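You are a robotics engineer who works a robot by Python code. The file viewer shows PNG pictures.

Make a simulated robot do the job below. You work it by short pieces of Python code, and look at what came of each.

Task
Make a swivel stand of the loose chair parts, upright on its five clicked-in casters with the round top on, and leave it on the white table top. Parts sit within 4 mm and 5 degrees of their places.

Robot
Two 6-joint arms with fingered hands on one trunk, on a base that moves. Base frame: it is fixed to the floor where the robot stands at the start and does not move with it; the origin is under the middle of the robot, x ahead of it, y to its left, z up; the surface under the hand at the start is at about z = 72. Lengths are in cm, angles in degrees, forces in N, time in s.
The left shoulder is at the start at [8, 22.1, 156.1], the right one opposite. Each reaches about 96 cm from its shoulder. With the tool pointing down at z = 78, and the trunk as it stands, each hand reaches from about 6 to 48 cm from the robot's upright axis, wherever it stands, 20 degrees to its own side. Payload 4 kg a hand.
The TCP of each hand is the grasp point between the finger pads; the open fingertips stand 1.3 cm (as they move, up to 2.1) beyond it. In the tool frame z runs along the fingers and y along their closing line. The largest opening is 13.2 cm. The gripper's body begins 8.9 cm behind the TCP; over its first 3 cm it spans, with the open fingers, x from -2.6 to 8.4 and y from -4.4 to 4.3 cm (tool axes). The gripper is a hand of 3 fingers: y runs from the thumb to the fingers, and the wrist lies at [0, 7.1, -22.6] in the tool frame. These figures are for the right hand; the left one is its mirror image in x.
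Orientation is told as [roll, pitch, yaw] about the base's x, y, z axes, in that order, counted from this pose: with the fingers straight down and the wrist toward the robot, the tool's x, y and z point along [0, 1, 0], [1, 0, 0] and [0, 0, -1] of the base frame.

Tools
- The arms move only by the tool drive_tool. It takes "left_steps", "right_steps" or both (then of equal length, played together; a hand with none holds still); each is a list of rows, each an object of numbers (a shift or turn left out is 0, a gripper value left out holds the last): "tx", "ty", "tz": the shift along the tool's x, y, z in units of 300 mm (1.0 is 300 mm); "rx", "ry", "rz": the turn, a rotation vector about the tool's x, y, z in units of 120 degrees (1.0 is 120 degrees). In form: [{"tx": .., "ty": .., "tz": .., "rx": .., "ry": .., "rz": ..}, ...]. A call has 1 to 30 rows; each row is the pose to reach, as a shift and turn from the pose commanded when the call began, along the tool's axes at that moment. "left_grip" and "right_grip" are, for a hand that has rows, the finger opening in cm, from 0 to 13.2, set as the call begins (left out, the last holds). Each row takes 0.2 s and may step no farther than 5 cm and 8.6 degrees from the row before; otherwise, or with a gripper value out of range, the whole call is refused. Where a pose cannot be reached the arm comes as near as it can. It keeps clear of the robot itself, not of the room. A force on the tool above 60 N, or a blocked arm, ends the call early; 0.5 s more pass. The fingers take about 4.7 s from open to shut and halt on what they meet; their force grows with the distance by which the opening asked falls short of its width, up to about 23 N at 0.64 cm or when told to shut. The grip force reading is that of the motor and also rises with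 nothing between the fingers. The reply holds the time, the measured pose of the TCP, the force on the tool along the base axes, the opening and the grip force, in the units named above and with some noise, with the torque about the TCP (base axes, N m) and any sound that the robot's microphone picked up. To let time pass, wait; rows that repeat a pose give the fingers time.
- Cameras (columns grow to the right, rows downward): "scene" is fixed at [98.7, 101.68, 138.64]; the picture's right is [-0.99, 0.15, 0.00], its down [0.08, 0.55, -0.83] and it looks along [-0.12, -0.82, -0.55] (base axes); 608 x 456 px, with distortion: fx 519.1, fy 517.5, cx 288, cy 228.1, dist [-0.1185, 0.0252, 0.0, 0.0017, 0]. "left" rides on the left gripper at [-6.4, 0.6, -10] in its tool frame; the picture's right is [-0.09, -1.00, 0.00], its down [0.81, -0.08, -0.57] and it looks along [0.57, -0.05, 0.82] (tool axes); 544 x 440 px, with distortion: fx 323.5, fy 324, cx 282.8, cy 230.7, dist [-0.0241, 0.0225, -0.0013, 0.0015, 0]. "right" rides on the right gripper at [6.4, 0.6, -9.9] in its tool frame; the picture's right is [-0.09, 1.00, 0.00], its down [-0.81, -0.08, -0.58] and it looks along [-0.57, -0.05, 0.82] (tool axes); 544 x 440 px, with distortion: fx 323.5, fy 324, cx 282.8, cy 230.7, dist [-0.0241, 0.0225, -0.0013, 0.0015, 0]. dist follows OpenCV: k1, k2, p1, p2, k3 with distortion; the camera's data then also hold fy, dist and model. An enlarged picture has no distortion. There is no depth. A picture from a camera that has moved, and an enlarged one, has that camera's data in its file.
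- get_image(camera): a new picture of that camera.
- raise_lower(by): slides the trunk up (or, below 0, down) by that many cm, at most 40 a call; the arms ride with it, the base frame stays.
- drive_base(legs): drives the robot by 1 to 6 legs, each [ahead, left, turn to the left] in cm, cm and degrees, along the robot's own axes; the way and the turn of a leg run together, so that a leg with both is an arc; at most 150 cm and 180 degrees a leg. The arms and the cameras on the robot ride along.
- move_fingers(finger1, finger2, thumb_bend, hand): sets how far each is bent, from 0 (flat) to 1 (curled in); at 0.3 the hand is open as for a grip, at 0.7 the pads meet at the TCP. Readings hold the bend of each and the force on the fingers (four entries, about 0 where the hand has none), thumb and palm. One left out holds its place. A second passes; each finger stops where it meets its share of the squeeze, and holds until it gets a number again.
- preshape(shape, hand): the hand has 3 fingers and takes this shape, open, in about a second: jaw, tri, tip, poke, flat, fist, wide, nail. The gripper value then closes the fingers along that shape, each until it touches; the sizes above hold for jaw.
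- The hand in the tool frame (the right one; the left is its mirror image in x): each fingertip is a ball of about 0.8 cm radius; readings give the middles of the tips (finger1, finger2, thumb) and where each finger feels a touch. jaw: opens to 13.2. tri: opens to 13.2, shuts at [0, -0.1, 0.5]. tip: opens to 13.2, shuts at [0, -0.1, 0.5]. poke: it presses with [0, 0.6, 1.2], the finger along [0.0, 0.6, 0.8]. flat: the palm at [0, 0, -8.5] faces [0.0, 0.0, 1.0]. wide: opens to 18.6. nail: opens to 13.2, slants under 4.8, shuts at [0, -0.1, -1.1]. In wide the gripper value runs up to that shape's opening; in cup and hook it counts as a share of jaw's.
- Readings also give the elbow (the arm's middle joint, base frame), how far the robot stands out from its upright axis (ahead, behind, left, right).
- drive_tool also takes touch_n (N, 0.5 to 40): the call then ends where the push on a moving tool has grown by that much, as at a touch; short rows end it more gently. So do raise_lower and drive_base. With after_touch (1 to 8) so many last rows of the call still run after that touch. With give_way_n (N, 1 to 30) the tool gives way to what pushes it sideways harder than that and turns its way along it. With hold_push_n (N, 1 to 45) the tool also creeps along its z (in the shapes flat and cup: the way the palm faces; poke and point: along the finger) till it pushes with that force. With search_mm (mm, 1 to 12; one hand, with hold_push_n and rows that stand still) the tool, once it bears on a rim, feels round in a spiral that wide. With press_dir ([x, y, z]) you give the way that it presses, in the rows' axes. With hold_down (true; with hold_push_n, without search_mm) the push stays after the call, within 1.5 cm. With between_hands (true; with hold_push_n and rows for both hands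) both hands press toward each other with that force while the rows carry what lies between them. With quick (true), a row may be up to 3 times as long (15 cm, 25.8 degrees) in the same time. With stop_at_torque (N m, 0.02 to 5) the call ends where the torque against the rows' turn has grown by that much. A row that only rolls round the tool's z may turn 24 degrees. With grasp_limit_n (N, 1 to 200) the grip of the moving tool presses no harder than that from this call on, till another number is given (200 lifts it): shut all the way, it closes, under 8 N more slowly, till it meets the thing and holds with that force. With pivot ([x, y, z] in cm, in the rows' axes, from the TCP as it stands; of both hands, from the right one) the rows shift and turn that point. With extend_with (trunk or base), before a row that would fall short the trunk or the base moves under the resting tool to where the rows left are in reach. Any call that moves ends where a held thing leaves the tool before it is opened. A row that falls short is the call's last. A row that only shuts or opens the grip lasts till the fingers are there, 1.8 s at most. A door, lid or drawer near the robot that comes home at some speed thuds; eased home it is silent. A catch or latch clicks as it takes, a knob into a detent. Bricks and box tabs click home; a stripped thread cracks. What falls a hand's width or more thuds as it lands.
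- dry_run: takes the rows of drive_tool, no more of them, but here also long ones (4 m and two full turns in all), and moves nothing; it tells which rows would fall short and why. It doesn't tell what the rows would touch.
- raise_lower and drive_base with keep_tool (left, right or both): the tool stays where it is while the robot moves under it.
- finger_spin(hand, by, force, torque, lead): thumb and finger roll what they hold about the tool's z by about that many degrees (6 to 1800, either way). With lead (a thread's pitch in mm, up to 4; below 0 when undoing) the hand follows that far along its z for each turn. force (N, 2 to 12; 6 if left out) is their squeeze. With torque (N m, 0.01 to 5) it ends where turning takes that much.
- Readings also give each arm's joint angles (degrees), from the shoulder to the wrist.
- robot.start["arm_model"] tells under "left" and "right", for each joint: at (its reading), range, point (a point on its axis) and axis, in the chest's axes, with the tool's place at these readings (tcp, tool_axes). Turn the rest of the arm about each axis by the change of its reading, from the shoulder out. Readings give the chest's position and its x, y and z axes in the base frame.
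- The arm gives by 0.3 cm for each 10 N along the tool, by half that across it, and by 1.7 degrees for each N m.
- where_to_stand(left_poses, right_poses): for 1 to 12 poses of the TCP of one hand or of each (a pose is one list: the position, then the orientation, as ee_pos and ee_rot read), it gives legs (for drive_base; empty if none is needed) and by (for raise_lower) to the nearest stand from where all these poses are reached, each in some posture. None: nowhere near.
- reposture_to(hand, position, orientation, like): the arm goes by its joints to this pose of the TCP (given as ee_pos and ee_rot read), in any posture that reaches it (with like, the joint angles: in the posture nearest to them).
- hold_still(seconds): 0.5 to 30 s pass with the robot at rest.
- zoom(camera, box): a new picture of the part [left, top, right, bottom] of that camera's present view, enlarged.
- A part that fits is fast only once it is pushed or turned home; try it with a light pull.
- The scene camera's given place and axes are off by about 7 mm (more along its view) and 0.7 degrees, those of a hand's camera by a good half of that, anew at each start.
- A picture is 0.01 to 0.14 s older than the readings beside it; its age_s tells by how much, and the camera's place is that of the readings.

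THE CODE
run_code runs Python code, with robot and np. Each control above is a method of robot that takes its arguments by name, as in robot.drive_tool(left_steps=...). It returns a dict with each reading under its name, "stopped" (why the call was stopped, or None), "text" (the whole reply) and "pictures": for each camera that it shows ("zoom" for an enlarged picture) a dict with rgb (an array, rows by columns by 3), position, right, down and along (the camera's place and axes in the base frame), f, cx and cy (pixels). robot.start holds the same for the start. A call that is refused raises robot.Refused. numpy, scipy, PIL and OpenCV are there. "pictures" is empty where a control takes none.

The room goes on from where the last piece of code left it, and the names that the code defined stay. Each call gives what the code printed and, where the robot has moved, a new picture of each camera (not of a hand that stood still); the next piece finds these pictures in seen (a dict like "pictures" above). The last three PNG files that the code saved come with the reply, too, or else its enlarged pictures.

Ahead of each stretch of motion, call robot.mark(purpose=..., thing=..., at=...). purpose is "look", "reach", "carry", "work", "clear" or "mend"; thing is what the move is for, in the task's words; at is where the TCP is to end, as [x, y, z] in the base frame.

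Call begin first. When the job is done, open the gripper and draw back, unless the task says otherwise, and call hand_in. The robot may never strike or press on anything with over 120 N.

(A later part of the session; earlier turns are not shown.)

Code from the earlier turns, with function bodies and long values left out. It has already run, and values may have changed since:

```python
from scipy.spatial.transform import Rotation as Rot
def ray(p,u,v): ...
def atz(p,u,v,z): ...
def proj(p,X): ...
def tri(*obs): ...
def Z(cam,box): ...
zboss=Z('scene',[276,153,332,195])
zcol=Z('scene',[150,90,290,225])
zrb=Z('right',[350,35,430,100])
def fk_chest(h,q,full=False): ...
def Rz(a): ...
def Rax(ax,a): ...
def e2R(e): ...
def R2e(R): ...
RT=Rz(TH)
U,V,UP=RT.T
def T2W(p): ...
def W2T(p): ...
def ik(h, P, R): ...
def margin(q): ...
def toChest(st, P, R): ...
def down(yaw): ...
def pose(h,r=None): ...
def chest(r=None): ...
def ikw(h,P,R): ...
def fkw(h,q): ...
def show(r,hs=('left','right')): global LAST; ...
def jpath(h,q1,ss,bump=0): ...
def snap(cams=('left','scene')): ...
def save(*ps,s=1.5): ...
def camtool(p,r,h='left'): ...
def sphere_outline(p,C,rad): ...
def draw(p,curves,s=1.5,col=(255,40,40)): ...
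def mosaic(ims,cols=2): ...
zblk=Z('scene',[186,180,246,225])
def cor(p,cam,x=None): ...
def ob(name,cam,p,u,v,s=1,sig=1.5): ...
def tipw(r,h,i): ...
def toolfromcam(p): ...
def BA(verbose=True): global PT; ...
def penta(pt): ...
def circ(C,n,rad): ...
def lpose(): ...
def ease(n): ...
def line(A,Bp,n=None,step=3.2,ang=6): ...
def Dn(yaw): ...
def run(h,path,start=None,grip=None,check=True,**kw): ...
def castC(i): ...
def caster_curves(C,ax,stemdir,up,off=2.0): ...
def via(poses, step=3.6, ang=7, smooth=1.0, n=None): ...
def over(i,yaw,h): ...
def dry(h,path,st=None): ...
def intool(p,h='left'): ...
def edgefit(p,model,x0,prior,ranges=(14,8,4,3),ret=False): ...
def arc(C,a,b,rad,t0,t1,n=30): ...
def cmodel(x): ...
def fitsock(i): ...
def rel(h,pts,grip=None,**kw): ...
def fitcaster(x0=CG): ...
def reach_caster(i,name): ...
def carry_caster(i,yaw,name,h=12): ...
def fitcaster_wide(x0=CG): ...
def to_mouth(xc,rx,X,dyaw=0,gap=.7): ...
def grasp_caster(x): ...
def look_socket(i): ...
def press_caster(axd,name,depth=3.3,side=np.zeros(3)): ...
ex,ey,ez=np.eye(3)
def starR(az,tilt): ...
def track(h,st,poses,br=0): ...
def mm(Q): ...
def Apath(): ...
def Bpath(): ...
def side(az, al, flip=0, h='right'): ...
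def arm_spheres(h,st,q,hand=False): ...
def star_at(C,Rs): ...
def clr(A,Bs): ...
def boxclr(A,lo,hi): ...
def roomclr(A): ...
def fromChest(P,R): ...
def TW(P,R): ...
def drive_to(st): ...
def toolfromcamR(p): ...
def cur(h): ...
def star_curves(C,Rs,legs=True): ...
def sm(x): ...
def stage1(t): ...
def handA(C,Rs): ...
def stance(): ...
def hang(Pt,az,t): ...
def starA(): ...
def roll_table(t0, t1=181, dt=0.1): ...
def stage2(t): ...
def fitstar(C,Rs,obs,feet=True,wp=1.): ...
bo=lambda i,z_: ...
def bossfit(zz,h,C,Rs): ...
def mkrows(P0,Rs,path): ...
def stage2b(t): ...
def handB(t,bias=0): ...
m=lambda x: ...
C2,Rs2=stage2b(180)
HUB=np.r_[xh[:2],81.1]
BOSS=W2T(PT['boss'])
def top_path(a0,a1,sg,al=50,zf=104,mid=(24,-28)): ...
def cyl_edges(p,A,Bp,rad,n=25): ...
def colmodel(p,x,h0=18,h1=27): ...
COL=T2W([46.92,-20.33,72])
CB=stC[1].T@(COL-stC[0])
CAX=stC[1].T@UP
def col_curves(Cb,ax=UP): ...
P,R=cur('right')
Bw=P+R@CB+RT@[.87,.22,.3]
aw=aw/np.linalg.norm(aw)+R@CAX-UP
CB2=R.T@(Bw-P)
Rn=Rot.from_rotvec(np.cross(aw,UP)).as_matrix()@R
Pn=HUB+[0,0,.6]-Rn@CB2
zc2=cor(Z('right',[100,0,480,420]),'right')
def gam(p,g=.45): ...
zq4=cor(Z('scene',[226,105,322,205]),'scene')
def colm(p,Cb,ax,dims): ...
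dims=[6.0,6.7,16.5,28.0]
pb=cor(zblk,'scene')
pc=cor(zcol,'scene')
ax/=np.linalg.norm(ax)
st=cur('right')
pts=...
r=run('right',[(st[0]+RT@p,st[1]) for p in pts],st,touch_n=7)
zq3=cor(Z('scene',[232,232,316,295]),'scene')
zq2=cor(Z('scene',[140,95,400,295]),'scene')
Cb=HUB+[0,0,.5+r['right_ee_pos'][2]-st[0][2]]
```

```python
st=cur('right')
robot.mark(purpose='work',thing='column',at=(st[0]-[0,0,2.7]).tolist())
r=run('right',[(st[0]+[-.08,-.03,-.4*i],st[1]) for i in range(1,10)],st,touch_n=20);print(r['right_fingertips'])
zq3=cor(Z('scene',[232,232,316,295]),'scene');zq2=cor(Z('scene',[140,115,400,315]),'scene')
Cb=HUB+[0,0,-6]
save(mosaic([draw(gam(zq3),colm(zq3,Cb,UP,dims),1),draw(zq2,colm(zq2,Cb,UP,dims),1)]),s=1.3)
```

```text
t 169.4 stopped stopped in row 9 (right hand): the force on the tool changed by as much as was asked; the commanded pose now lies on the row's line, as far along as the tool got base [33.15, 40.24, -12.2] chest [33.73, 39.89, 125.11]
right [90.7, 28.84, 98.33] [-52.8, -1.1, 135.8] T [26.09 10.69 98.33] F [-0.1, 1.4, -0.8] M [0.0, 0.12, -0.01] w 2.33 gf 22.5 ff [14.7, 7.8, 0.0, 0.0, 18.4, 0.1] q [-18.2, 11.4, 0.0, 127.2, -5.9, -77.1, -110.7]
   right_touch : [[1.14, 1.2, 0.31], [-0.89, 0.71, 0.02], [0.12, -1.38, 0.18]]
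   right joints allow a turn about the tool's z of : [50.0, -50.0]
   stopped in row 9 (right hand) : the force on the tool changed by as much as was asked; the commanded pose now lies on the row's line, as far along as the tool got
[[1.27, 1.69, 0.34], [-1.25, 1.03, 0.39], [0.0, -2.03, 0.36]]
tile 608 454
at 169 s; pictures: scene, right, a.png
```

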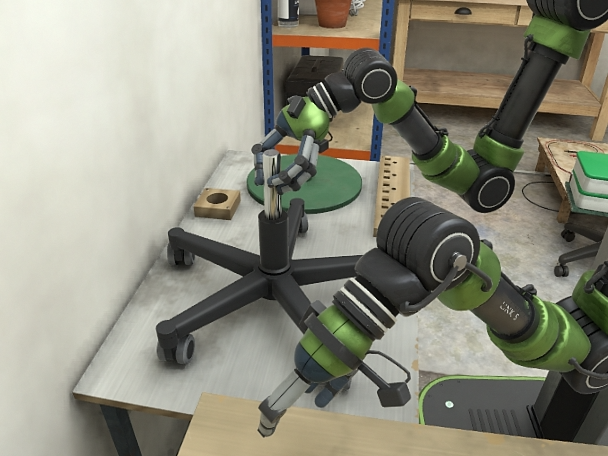

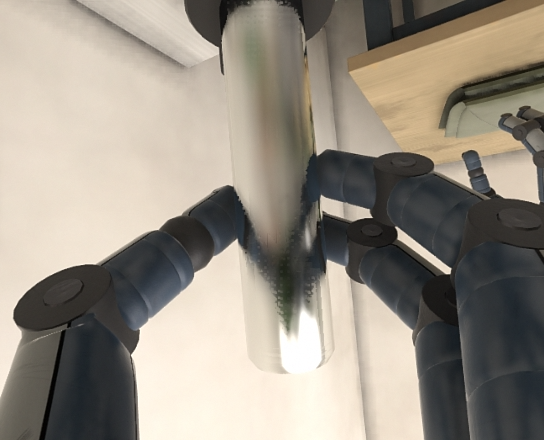

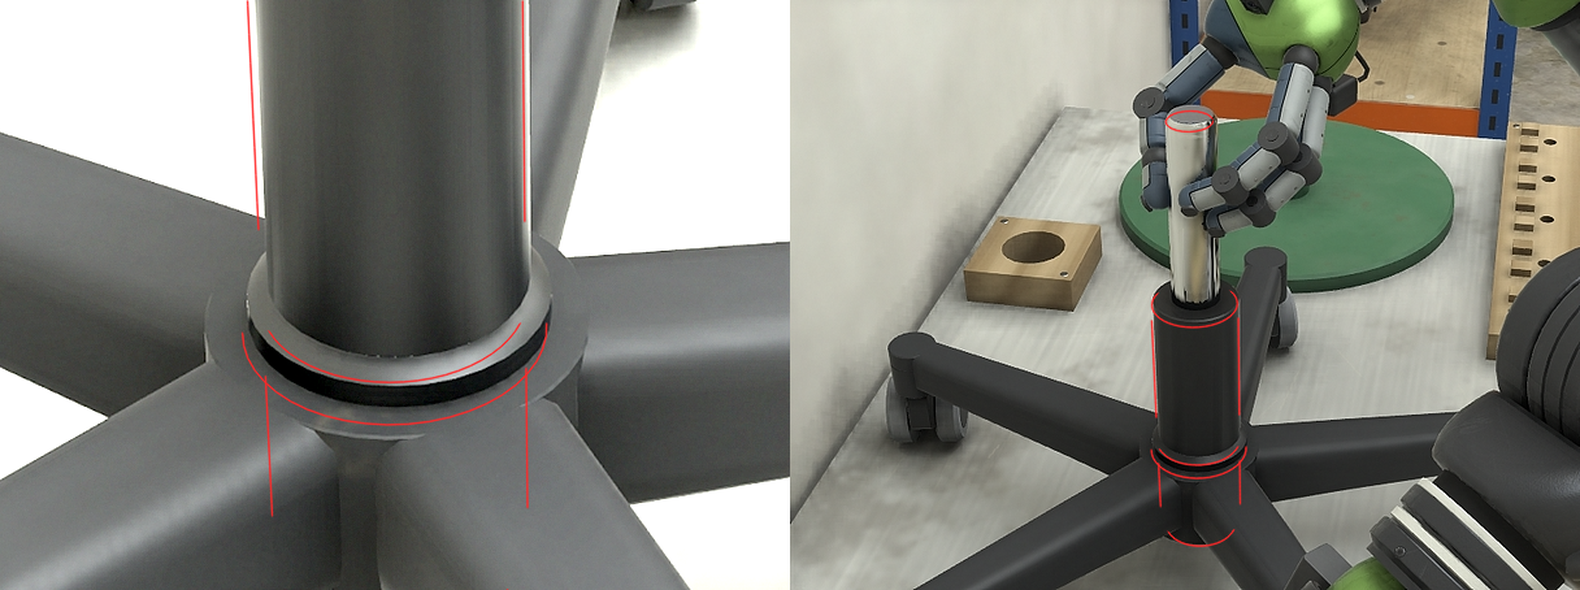

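```python
def collar_gap():
    p=cor(Z('scene',[251,250,297,284]),'scene');pg=gam(p);e_,d,s_=cyl_edges(p,HUB,HUB+UP,2.5)
    m=lambda x:[arc(np.r_[x,81.1],s_,d,3.7,-35,215,70)]
    x,e=edgefit(pg,m,HUB[:2],[1,1],(25,15,8,4,3));H=np.r_[x,81.1];print('hub',W2T(H),e)
    cu=m(x)+[arc(H+UP*h_,s_,d,2.9,0,180,30) for h_ in (0,)]
    return H,mosaic([draw(pg,cu,1),pg,draw(gam(pb),[arc(COL+UP*6,*cyl_edges(pb,COL,COL+UP,2.5)[:0:-1],2.9,0,60,30)],1),p]),p
H,im,pg_=collar_gap();print('px per cm height',proj(pg_,H)-proj(pg_,H+UP));save(im,s=1.3)
```

```text
hub [26.14 10.55 81.1 ] 0.24083141567799665
tile 608 454
px per cm height [[ 1.66 58.84]]
at 169 s; pictures: a.png
```

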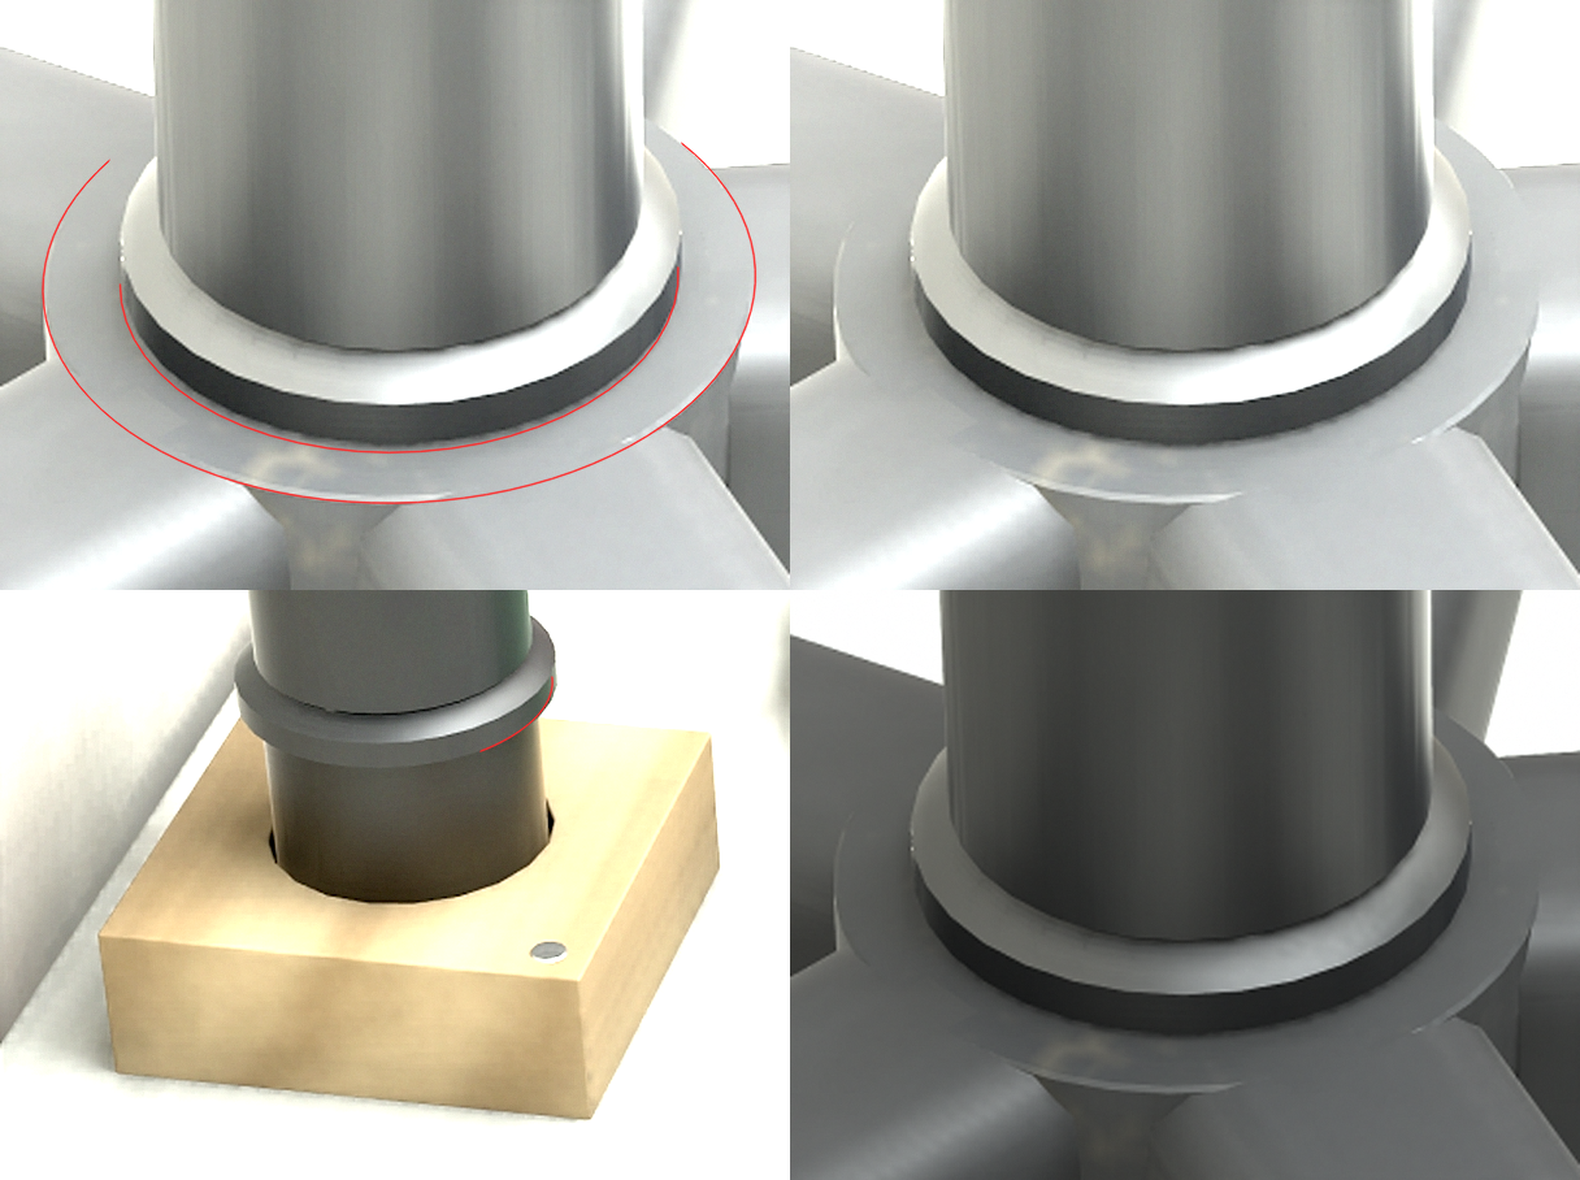

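```python
HUB=H+[0,0,.05];HT=W2T(HUB);SU=star_at(HT,RT.T@Rs2);SU[:,3]=np.where(SU[:,3]>4.5,3.8,SU[:,3])
SCOL=np.array([[*HT[:2],z_,2.6 if z_<92 else 1.5] for z_ in np.arange(82,103.5,1.5)])
pbz=cor(zboss,'scene');prb=cor(zrb,'right')
def bossm(p,M,ax,rad=2.1,top=True):
    e,d,s_=cyl_edges(p,M-ax*2.7,M-ax*.3,rad,12);return e+[arc(M-ax*3.0,s_,d,rad,10,170,20)]
for p in (pbz,prb):
    def m(x,p=p):
        e,d,s_=cyl_edges(p,x[:3]-UP*2.7,x[:3]-UP*.3,x[3],12);return e+[arc(x[:3]-UP*x[4],s_,d,x[3],10,170,20),arc(x[:3]-UP*.07,s_,d,x[3],10,170,20)]
    x,e=edgefit(p,m,[*PT['boss'],2.1,3.0],[.1,.1,.01,.2,.3],(10,6,3,3));print(W2T(x[:3]),x[3:],e)
AL=48
def gtop(M,az,flip):
    # tool pose for a boss mouth at M (table frame)
    R=side(az,-AL,flip);return np.array(M,float)-R@MT,R
R_=side(0,-AL,180);AXT=R_.T@ez;MT=np.array([0,0,.45])+AXT*(3.0-1.70);print(MT,AXT)
def disc_pts(P,R):
    ax=R@AXT;c=P+R@MT-ax*3.7;pts=np.concatenate([circ(c,ax,r_)[::3] for r_ in (14.5,11,7.5)]);return np.c_[pts,np.full(len(pts),.9)]
def top_path2(a0,am,a1,sg=1):
    o=[gtop(BOSS+[0,0,10],a0,180)]
    for s in np.linspace(0,1,13)[1:]:
        o.append(gtop([BOSS[0]+(25-BOSS[0])*s,BOSS[1]+(-24-BOSS[1])*s*s,86.4+(101-86.4)*s**.6],a0+(am-a0)*s*s,180+sg*180*s))
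    a=Rz(a1)@ex
    o+=[gtop([22,-12,105],(am+a1)/2,0),gtop(np.r_[HT[:2],106]-7*a,a1,0),gtop(np.r_[HT[:2],105],a1,0),gtop(np.r_[HT[:2],100.2],a1,0)]
    P,R=o[-1];o+=[(P-a*8-[0,0,1.5],R),(P-a*8+Rz(245)@ex*12-[0,0,1.5],R)]
    return o
s0=stance()
for a0,am,a1 in [(-15,10,33)]:
    st_=(*s0[:3],135);tp=top_path2(a0,am,a1);Q=track('right',st_,tp);print(track('right',s0,[gtop(BOSS,a0,180)]).round())
    for (P,R),q in zip(tp,Q):
        a_=arm_spheres('right',st_,q);D_=disc_pts(P,R)
        print(P.round(),q.round(),'arm: star %.1f col %.1f room %.1f disc %.1f | disc: star %.1f col %.1f room %.1f'%(clr(a_,SU),clr(a_,SCOL),roomclr(a_),clr(a_,D_),clr(D_,SU),clr(D_,SCOL),roomclr(D_)))
```

```text
[ 28.31 -36.77  76.48] [2.09 3.04] 0.24602551114728363
[ 28.31 -36.68  76.48] [2.11 2.99] 0.23701181379334288
[-0.87 -0.   -0.52] [-0.67 -0.   -0.74]
[[ 18.  -1.   0. 105. -46. -71. -68.]]
[ 28. -37.  86.] [ 18.  -1.   0. 105. -46. -72. -68.] arm: star 19.1 col 29.6 room 18.3 disc 10.5 | disc: star 7.6 col 29.2 room 7.4
[ 28. -36.  89.] [ 25.  -0.   0. 112. -27. -76. -75.] arm: star 25.5 col 33.6 room 19.8 disc 10.4 | disc: star 11.0 col 28.7 room 7.0
[ 28. -36.  91.] [ 32.   1.   0. 114. -10. -81. -77.] arm: star 27.0 col 38.1 room 20.5 disc 10.4 | disc: star 15.3 col 29.2 room 5.6
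[ 27. -35.  92.] [ 38.   2.   0. 113.   6. -85. -78.] arm: star 27.3 col 42.4 room 20.7 disc 10.4 | disc: star 18.9 col 31.0 room 4.5
[ 27. -34.  93.] [ 44.   3.   0. 110.  21. -88. -77.] arm: star 27.7 col 43.0 room 20.5 disc 10.4 | disc: star 19.9 col 32.6 room 4.2
[ 27. -33.  95.] [ 48.   4.   0. 105.  36. -91. -76.] arm: star 28.2 col 43.2 room 19.9 disc 10.3 | disc: star 18.0 col 35.0 room 4.7
[ 26. -32.  96.] [ 50.   5.   0.  99.  49. -94. -74.] arm: star 28.5 col 43.4 room 19.1 disc 10.4 | disc: star 14.2 col 36.2 room 6.1
[ 26. -31.  97.] [ 51.   6.   0.  93.  62. -96. -72.] arm: star 28.6 col 43.5 room 17.6 disc 10.4 | disc: star 10.5 col 32.0 room 8.6
[ 26. -30.  98.] [ 50.   6.   0.  87.  74. -97. -69.] arm: star 28.6 col 43.4 room 14.1 disc 10.4 | disc: star 8.5 col 27.6 room 11.7
[ 26. -29.  99.] [ 48.   5.   0.  81.  86. -99. -65.] arm: star 26.0 col 43.1 room 10.5 disc 10.4 | disc: star 9.8 col 23.8 room 12.8
[ 25. -27. 100.] [ 44.   4.   0.  77.  99. -99. -61.] arm: star 22.7 col 41.6 room 7.3 disc 10.5 | disc: star 13.2 col 21.0 room 13.1
[ 25. -26. 101.] [ 39.   2.   0.  75. 111. -98. -56.] arm: star 19.3 col 38.0 room 5.0 disc 10.5 | disc: star 17.9 col 19.3 room 13.5
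[ 25. -24. 102.] [ 32.  -1.   0.  76. 124. -96. -50.] arm: star 16.2 col 34.1 room 3.7 disc 10.5 | disc: star 22.3 col 17.8 room 13.7
[ 22. -12. 106.] [ 17.  -8.   0.  90. 125. -89. -46.] arm: star 13.2 col 25.7 room 7.7 disc 10.5 | disc: star 25.9 col 8.0 room 16.7
[ 20.   7. 107.] [-12.  -5.   0.  89. 128. -74. -55.] arm: star 7.3 col 12.5 room 8.7 disc 10.5 | disc: star 25.7 col 4.4 room 18.4
[ 26.  10. 106.] [-14.   6.   0.  75. 130. -74. -59.] arm: star 5.2 col 5.5 room 7.8 disc 10.5 | disc: star 25.6 col 7.0 room 12.5
[ 26.  10. 101.] [-14.   9.   0.  63. 132. -80. -66.] arm: star 2.8 col 5.3 room 3.1 disc 10.5 | disc: star 20.9 col 5.2 room 12.5
[ 19.   6. 100.] [-11.  -3.   0.  74. 130. -83. -65.] arm: star 4.5 col 13.2 room 1.6 disc 10.5 | disc: star 18.4 col -1.2 room 19.2
[ 14.  -5. 100.] [  8. -13.   0.  84. 124. -97. -54.] arm: star 12.3 col 24.5 room 1.4 disc 10.5 | disc: star 18.8 col 2.5 room 24.3
at 169 s; pictures: none, as the robot has not moved
```

```python
BOSS=np.array([28.31,-36.7,76.45]);A0=-15
GT=TW(*gtop(BOSS,A0,180));pre=(GT[0]-GT[1][:,2]*3+[0,0,1.5],GT[1])
st=cur('right')
path=[st]*4+via([st,(st[0]-st[1][:,2]*4-2*V,st[1]),(T2W([25,-30,90]),RT@side(0,-AL,180)),pre],n=22)
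Q=track('right',stance(),[(W2T(P),RT.T@R) for P,R in path])
for (P,R),q in list(zip(path,Q))[3::3]: a_=arm_spheres('right',stance(),q);print(W2T(P).round(),q.round(),round(clr(a_,SU),1),round(roomclr(a_),1))
robot.mark(purpose='reach',thing='round top',at=GT[0].tolist())
r=run('right',path,st,grip=6.8)
def fitboss(M0,ax0,prior=(.5,.5,.3,.4,.4),rg=(20,12,6,3,3)):
    # boss mouth and axis in the right tool frame
    p0=intool(robot.get_image(camera='right')['pictures']['right'],'right');q=proj(p0,M0-ax0*1.5)[0];w=110*11/np.linalg.norm(M0-p0['position'])
    p=intool(Z('right',[q[0]-w,max(0,q[1]-w*.81),q[0]+w,q[1]+w*.81]),'right');b1=np.cross(ax0,ey)
    def axf(x): a=ax0+np.radians(x[3])*b1+np.radians(x[4])*ey;return a/np.linalg.norm(a)
    def m(x):
        ax=axf(x);e,d,s_=cyl_edges(p,x[:3]-ax*2.8,x[:3]-ax*.2,2.1,14)
        return e+[arc(x[:3]-ax*3.0,s_,d,2.1,15,165,24),arc(x[:3]-ax*.06,s_,d,2.1,10,170,24),arc(x[:3],s_,d,2.04,200,340,24)]
    x,e=edgefit(p,m,[*M0,0,0],prior,rg);print('mouth',x[:3],'expected',M0,'tilt',x[3:],'err',e);return x[:3],axf(x),mosaic([draw(p,m(x),1),p])
P,R=cur('right');Mx,ax_,im=fitboss(R.T@(T2W(BOSS)-P),R.T@UP);print(W2T(P+R@Mx));save(im,s=1.3)
```

```text
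[26. 11. 98.] [ -18.   12.    0.  126.   -6.  -76. -111.] 14.5 11.5
[ 25.   6. 100.] [ -13.   11.    0.  132.   -2.  -81. -114.] 16.5 11.5
[25. -1. 99.] [  -7.    6.    0.  137.   -7.  -83. -111.] 18.6 12.8
[25. -9. 96.] [  -1.    1.    0.  139.  -16.  -84. -106.] 20.7 14.4
[ 25. -18.  94.] [   6.   -2.    0.  138.  -24.  -84. -101.] 22.1 15.0
[ 25. -27.  91.] [ 13.  -2.   0. 134. -32. -84. -96.] 22.9 14.5
[ 25. -32.  86.] [ 16.  -3.   0. 125. -39. -80. -86.] 20.4 12.8
[ 26. -35.  80.] [ 18.  -3.   0. 116. -43. -77. -75.] 15.9 11.1
t 177.0 stopped None base [33.15, 40.24, -12.2] chest [33.68, 39.97, 125.19]
right [75.41, -15.37, 79.06] [-41.5, -0.1, 56.4] T [ 26.03 -36.09  79.06] F [0.4, 0.4, 0.4] M [-0.02, 0.03, 0.0] w 6.68 gf 0.1 ff [0.1, 0.0, 0.0, 0.0, 0.0, 0.0] q [18.6, -3.3, 0.0, 114.2, -43.5, -76.2, -74.1]
   right joints allow a turn about the tool's z of : [260.0, -70.0]
mouth [-0.23  0.13  4.08] expected [-0.05  0.01  3.52] tilt [-5.28 -0.09] err 0.5848936877353835
tile 544 442
[ 28.83 -36.71  76.15]
at 177 s; pictures: scene, right, a.png
```

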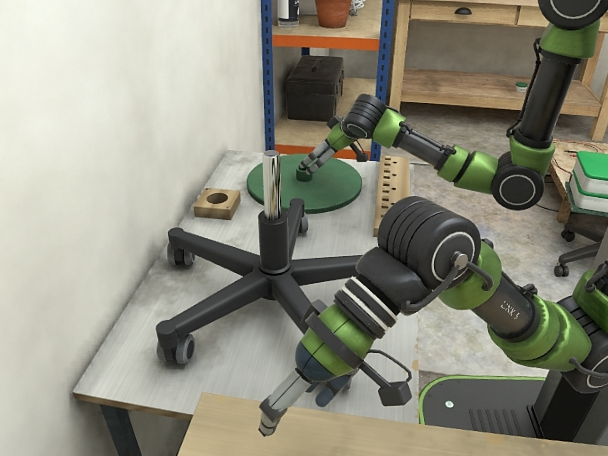

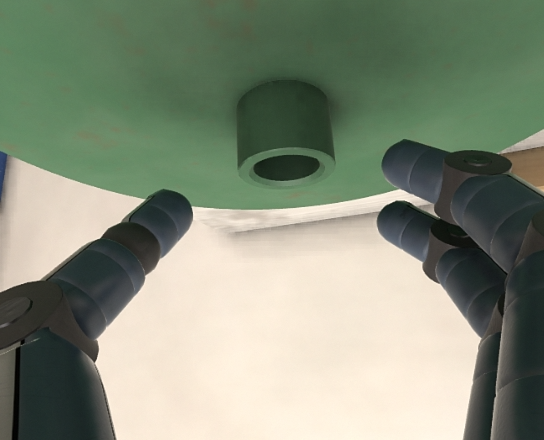

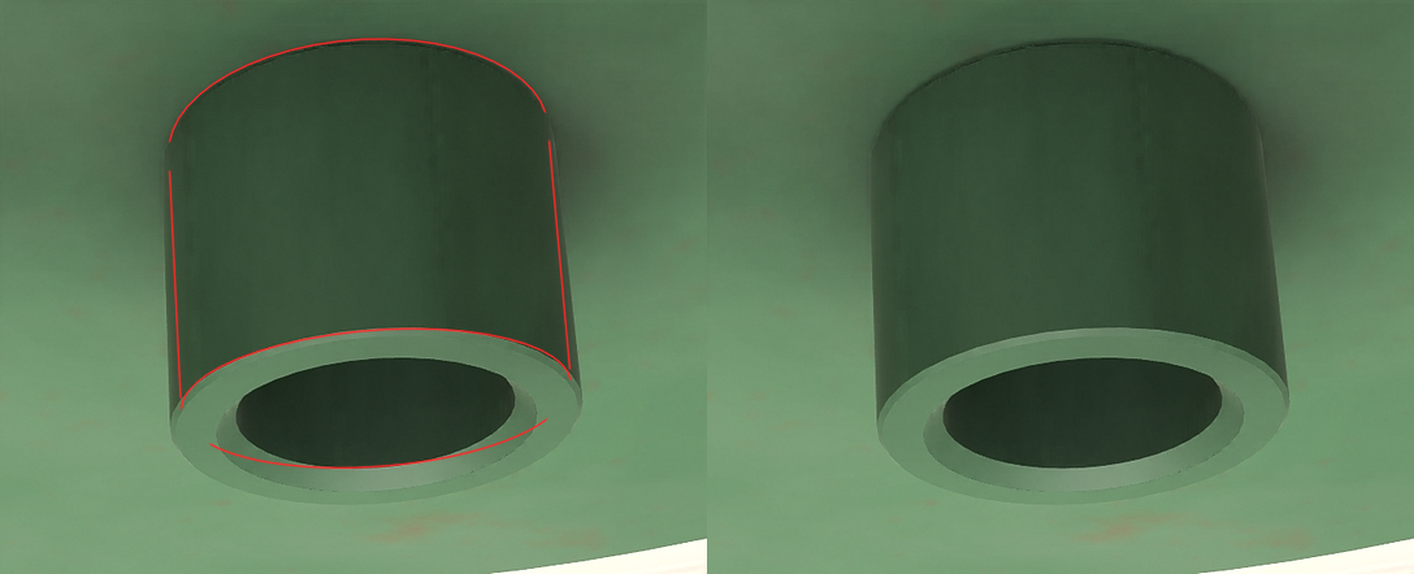

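```python
def fitboss(M0,ax0,prior=(.5,.5,.3,.05,.05),rg=(14,8,5,3,3)):
    p0=intool(robot.get_image(camera='right')['pictures']['right'],'right');q=proj(p0,M0-ax0*1.5)[0];w=110*11/np.linalg.norm(M0-p0['position'])
    p=intool(Z('right',[q[0]-w,max(0,q[1]-w*.81),q[0]+w,q[1]+w*.81]),'right');b1=np.cross(ax0,ey)
    def axf(x): a=ax0+np.radians(x[3])*b1+np.radians(x[4])*ey;return a/np.linalg.norm(a)
    def m(x):
        ax=axf(x);e,d,s_=cyl_edges(p,x[:3]-ax*2.8,x[:3]-ax*.2,2.1,14)
        return e+[arc(x[:3]-ax*3.0,s_,d,2.1,15,165,24),arc(x[:3]-ax*.06,s_,d,2.1,5,175,24),arc(x[:3]-ax*.2,s_,d,1.44,175,365,40),arc(x[:3]-ax*3.0,s_,d,15.0,258,282,16)]
    x,e=edgefit(p,m,[*M0,0,0],prior,rg);print('mouth',x[:3],'expected',M0,'tilt',x[3:],'err',e);return x[:3],axf(x),mosaic([draw(p,m(x),1),p])
Mx,ax_,im=fitboss(R.T@(T2W(BOSS)-P)+[0,.12,0],R.T@UP);print(W2T(P+R@Mx));save(im,s=1.3)
```

```text
mouth [-0.07  0.14  3.21] expected [-0.05  0.13  3.52] tilt [-0.06  0.  ] err 0.24464760838881155
tile 544 442
[ 28.16 -36.52  76.69]
at 177 s; pictures: a.png
```

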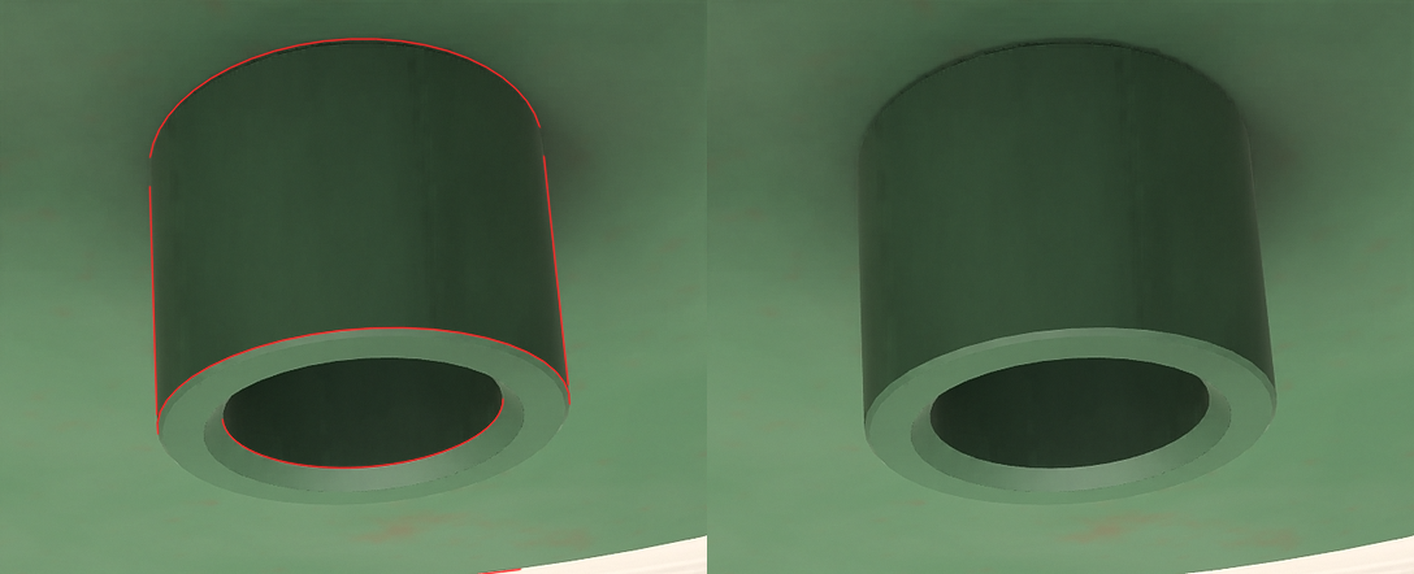

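```python
d=Mx-MT;print(d)
r=rel('right',[d*.3+AXT*.3,d*.65+AXT*.6,d*.9+AXT*.7,d+AXT*.5,d+AXT*.2,d],touch_n=3)
Mx,ax_,im=fitboss(MT,cur('right')[1].T@UP);ah=np.cross(ey,AXT);ah*=np.sign(ah[2]);print('err along a, y, up',(Mx-MT)@ah,(Mx-MT)[1],(Mx-MT)@AXT)
zq=Z('scene',[276,140,340,188]);print(r['right_fingertips'])
save(im,zq,s=1.3)
```

```text
[0.8  0.14 3.73]
t 179.1 stopped None base [33.15, 40.24, -12.2] chest [33.68, 39.97, 125.19]
right [77.02, -16.18, 75.71] [-41.5, -0.1, 56.4] T [ 27.81 -36.33  75.71] F [0.2, -0.7, 0.9] M [0.01, -0.01, 0.04] w 6.68 gf 0.1 ff [0.7, 0.0, 0.0, 0.1, 0.0, 0.1] q [18.6, -1.5, 0.0, 106.5, -44.6, -72.1, -69.9]
   right_touch : [[1.65, 4.31, 1.53], None, None]
   right joints allow a turn about the tool's z of : [260.0, -70.0]
mouth [-0.85  0.02 -0.54] expected [-0.87 -0.   -0.52] tilt [0.03 0.02] err 0.2419042132274781
tile 544 442
err along a, y, up -0.02859887973196511 0.016325935050184155 0.0070670971959313905
[[1.26, 4.05, 0.5], [-1.22, 4.07, 0.52], [-0.03, -4.32, 0.4]]
at 179 s; pictures: scene, right, a.png, b.png
```

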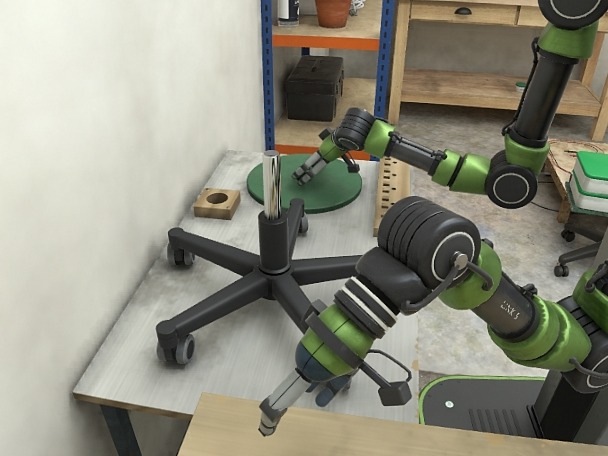

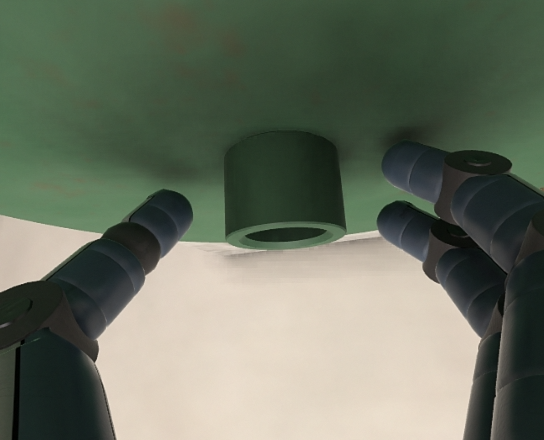

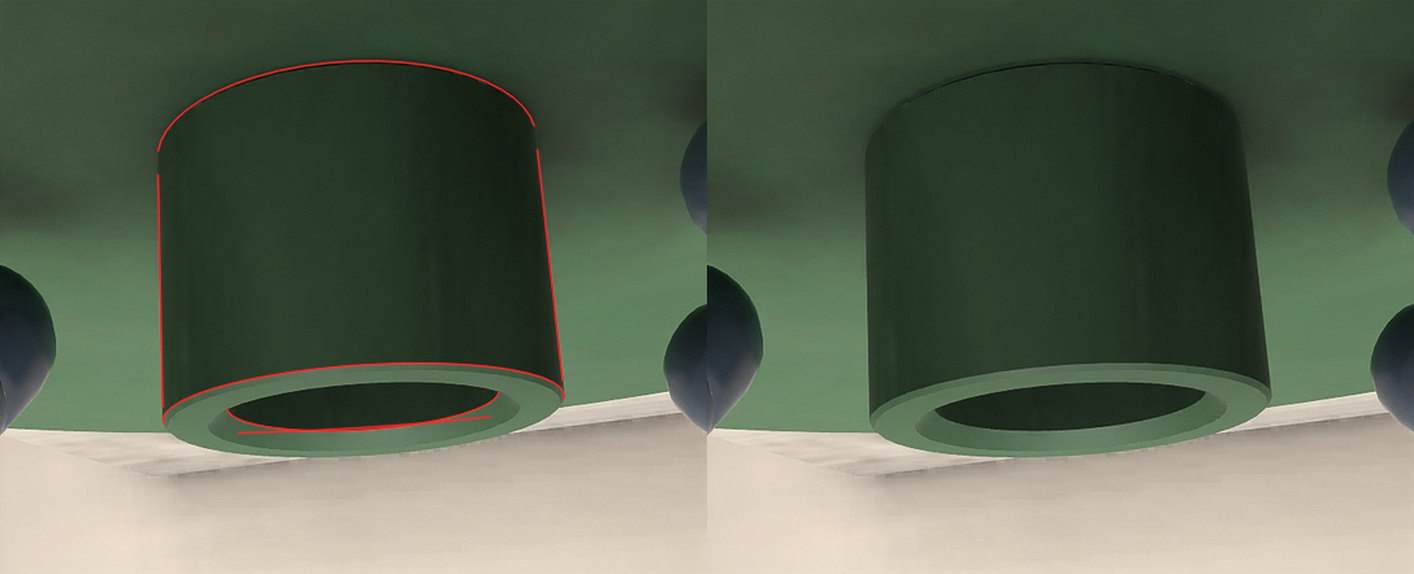

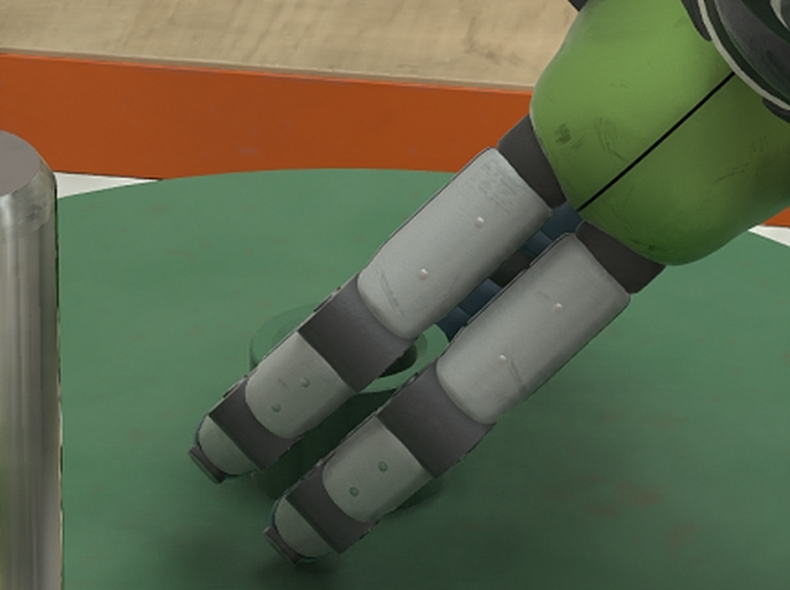

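```python
r=rel('right',[AXT*.05]*8,grip=0);print(r['right_fingertips'])
Mx,ax_,im=fitboss(MT,cur('right')[1].T@UP,(.5,.5,.3,2,2));print('err along a, y, up',(Mx-MT)@ah,(Mx-MT)[1],(Mx-MT)@AXT)
zq=Z('scene',[276,140,340,188])
save(im,zq,s=1.3)
```

```text
t 182.3 stopped None base [33.15, 40.24, -12.2] chest [33.69, 39.92, 125.19]
right [76.97, -16.23, 75.78] [-41.5, -0.1, 56.3] T [ 27.78 -36.4   75.78] F [-0.4, -3.0, -0.1] M [0.03, 0.02, 0.05] w 3.55 gf 23.5 ff [9.1, 10.8, 0.0, 0.0, 22.7, 0.1] q [18.7, -1.5, 0.0, 106.6, -44.5, -72.1, -70.1]
   left_mean force : [0.18, 0.16, 0.04]
   right_mean force : [-0.2, -2.78, -0.01]
   right_touch : [[0.95, 1.91, 0.6], [-1.0, 2.11, 0.41], [0.04, -2.05, 0.28]]
   right joints allow a turn about the tool's z of : [260.0, -70.0]
[[1.26, 2.46, 0.55], [-1.21, 2.55, 0.5], [-0.01, -2.59, 0.3]]
mouth [-0.87  0.09 -0.55] expected [-0.87 -0.   -0.52] tilt [0.12 0.1 ] err 0.2392216034088586
tile 544 442
err along a, y, up -0.02221621234360063 0.08744246659859331 0.029967169506216036
at 182 s; pictures: scene, right, a.png, b.png
```

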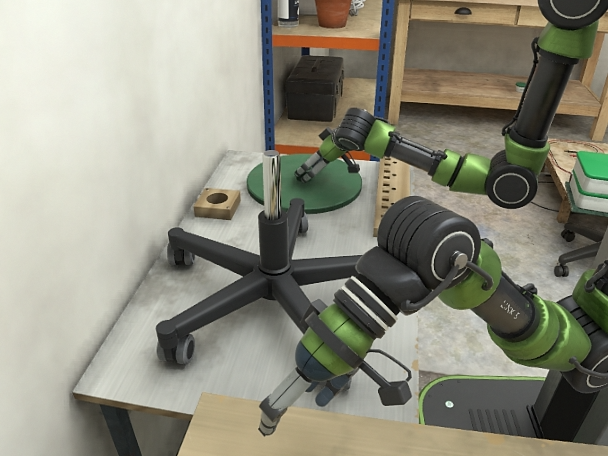

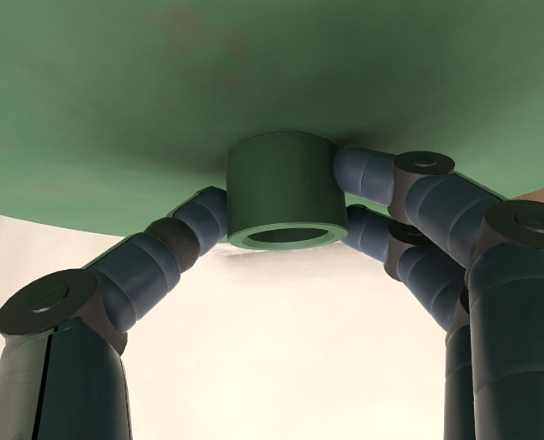

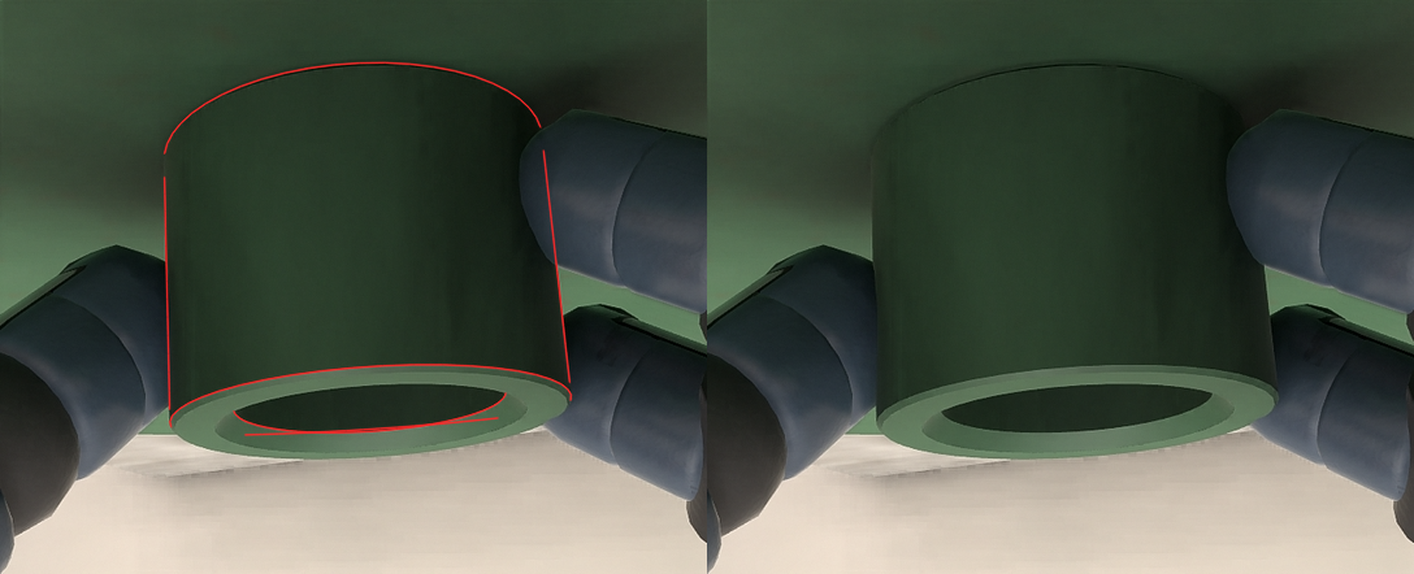

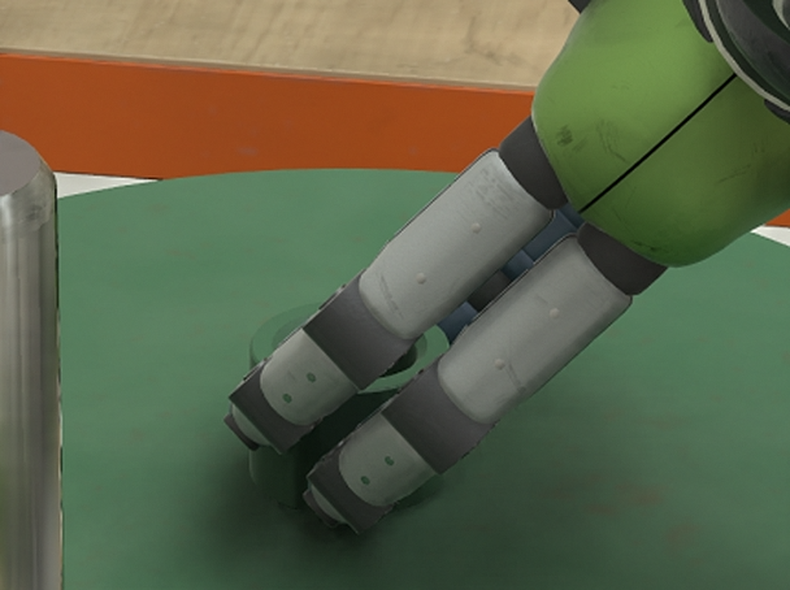

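```python
A1=33;GE=TW(*gtop(np.r_[HT[:2],100.2],A1,0))
robot.mark(purpose='carry',thing='round top',at=GE[0].tolist())
r=show(robot.raise_lower(by=3),('right',));print(r['right_fingertips'])
def chk():
    global Mx,ax_
    Mx,ax_,im=fitboss(Mx,ax_,(.5,.5,.3,4,4));print('err along a, y, up',(Mx-MT)@ah,(Mx-MT)[1],(Mx-MT)@AXT,'lean a,y',np.degrees([ax_@ah,ax_[1]]));return im
save(chk(),s=1.3)
```

```text
t 183.5 stopped None base [33.15, 40.24, -12.2] chest [33.76, 39.77, 128.03]
right [77.03, -16.31, 78.61] [-41.5, 0.1, 55.9] T [ 27.87 -36.45  78.61] F [0.2, 0.7, -11.2] M [0.02, 0.03, -0.01] w 3.49 gf 22.5 ff [9.7, 11.1, 0.0, 0.0, 20.9, 0.0] q [18.4, -1.6, 0.0, 106.7, -45.1, -72.4, -69.4]
   right_touch : [[1.06, 2.07, 0.58], [-0.99, 2.06, 0.4], [-0.03, -1.86, 0.43]]
[[1.17, 2.49, 0.49], [-1.18, 2.53, 0.59], [-0.02, -2.46, 0.26]]
mouth [-0.85  0.15 -0.46] expected [-0.87  0.09 -0.55] tilt [-0.1   0.06] err 0.5337779890380289
tile 544 442
err along a, y, up 0.025535424165158378 0.15453355841082345 -0.05807336631158701 lean a,y [-0.57  0.25]
at 183 s; pictures: scene, right, left, a.png
```

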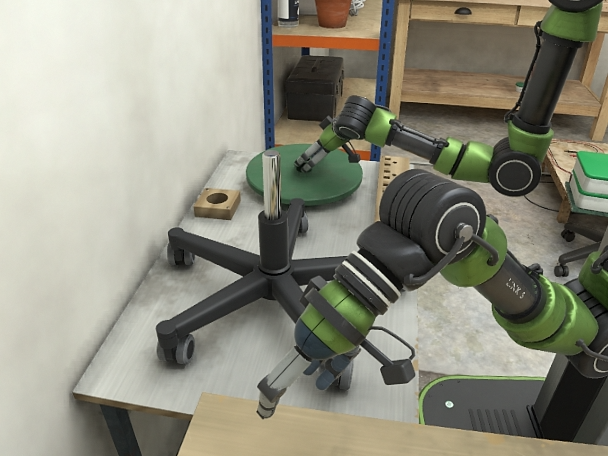

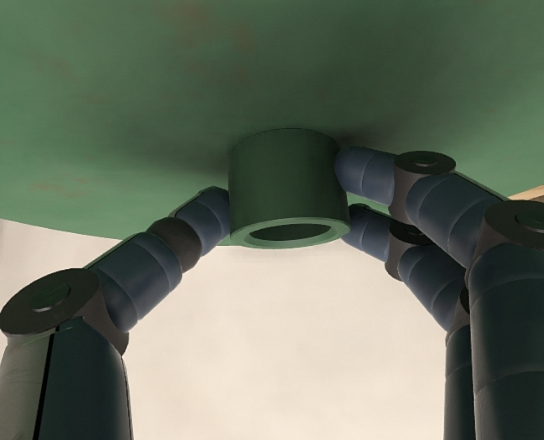

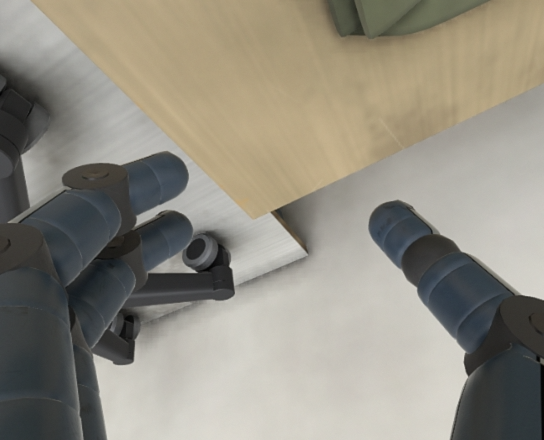

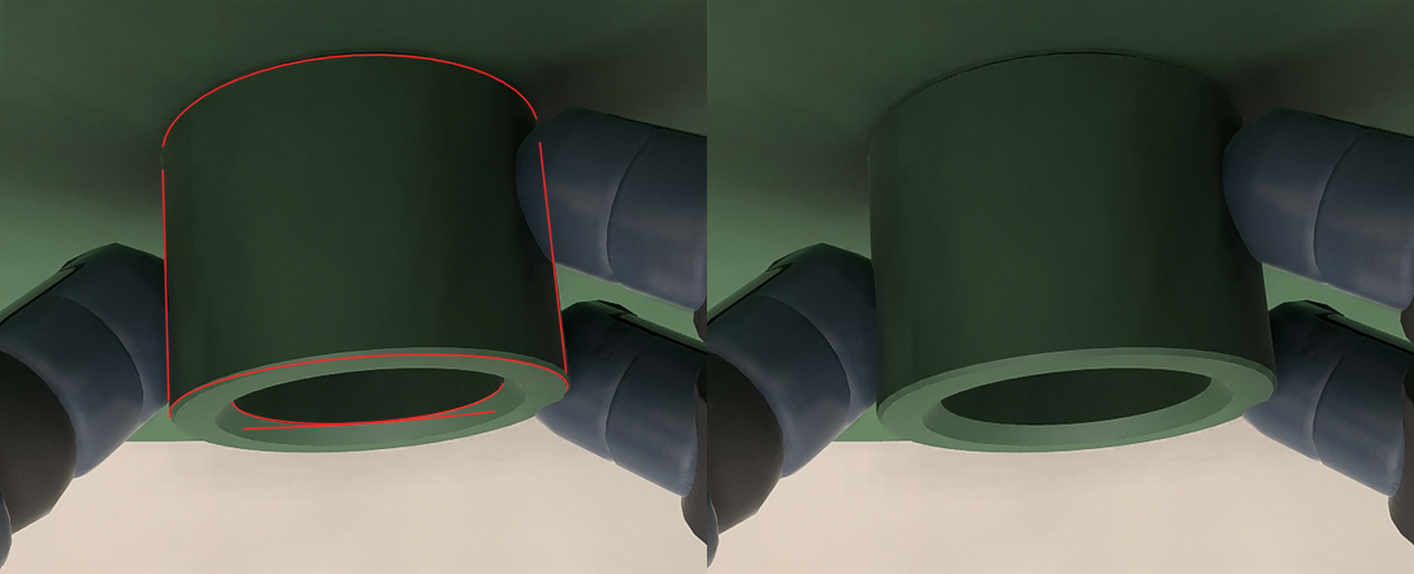

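```python
def fitdisc(M0,ax0,prior=(.5,.5,.3,6,6)):
    p=intool(Z('right',[0,0,544,440]),'right');b1=np.cross(ax0,ey)
    def axf(x): a=ax0+np.radians(x[3])*b1+np.radians(x[4])*ey;return a/np.linalg.norm(a)
    def m(x):
        ax=axf(x);e,d,s_=cyl_edges(p,x[:3]-ax*2.8,x[:3]-ax*.2,2.1,10);c=x[:3]-ax*3.0
        return e+[arc(c,s_,d,2.1,30,150,16),arc(x[:3]-ax*.06,s_,d,2.1,5,175,20),arc(x[:3]-ax*.2,s_,d,1.44,175,365,24),arc(x[:3],s_,d,1.64,30,150,12),arc(c,s_,d,15.0,200,218,16),arc(c,s_,d,15.0,322,338,16)]
    best=None
    for t0 in (0,-4,4,-8,8):
        x,e=edgefit(p,m,[*M0,t0,0],prior,(10,6,4,2,2))
        if best is None or e<best[1]: best=(x,e)
    x,e=best;print('err',e);return x[:3],axf(x),draw(p,m(x),2)
def chk():
    global Mx,ax_
    Mx,ax_,im=fitdisc(Mx,ax_);print('err along a, y, up',np.array([(Mx-MT)@ah,(Mx-MT)[1],(Mx-MT)@AXT]),'lean a,y',np.degrees([ax_@ah,ax_[1]]));return im
im0=chk()
r=show(robot.raise_lower(by=7),('right',));print(r['right_fingertips'])
im1=chk();save(np.r_[im0[200:560],im1[200:560]],s=1)
```

```text
err 0.1728400870935806
err along a, y, up [-0.    0.16 -0.08] lean a,y [-1.57  0.72]
t 185.0 stopped None base [33.14, 40.24, -12.2] chest [33.72, 39.76, 135.03]
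right [76.94, -16.31, 85.69] [-41.6, 0.1, 56.0] T [ 27.78 -36.48  85.69] F [-0.1, 0.8, -11.6] M [0.02, 0.1, 0.01] w 3.45 gf 22.7 ff [9.9, 11.5, 0.1, 0.0, 21.3, 0.0] q [18.4, -1.7, 0.0, 106.7, -45.2, -72.4, -69.3]
   right_touch : [[1.04, 2.05, 0.6], [-0.99, 2.14, 0.35], [0.02, -1.9, 0.41]]
[[1.21, 2.35, 0.43], [-1.18, 2.53, 0.59], [-0.02, -2.46, 0.26]]
err 0.2062443239020628
err along a, y, up [-0.01  0.15 -0.08] lean a,y [-1.5   0.88]
at 185 s; pictures: scene, right, left, a.png
```

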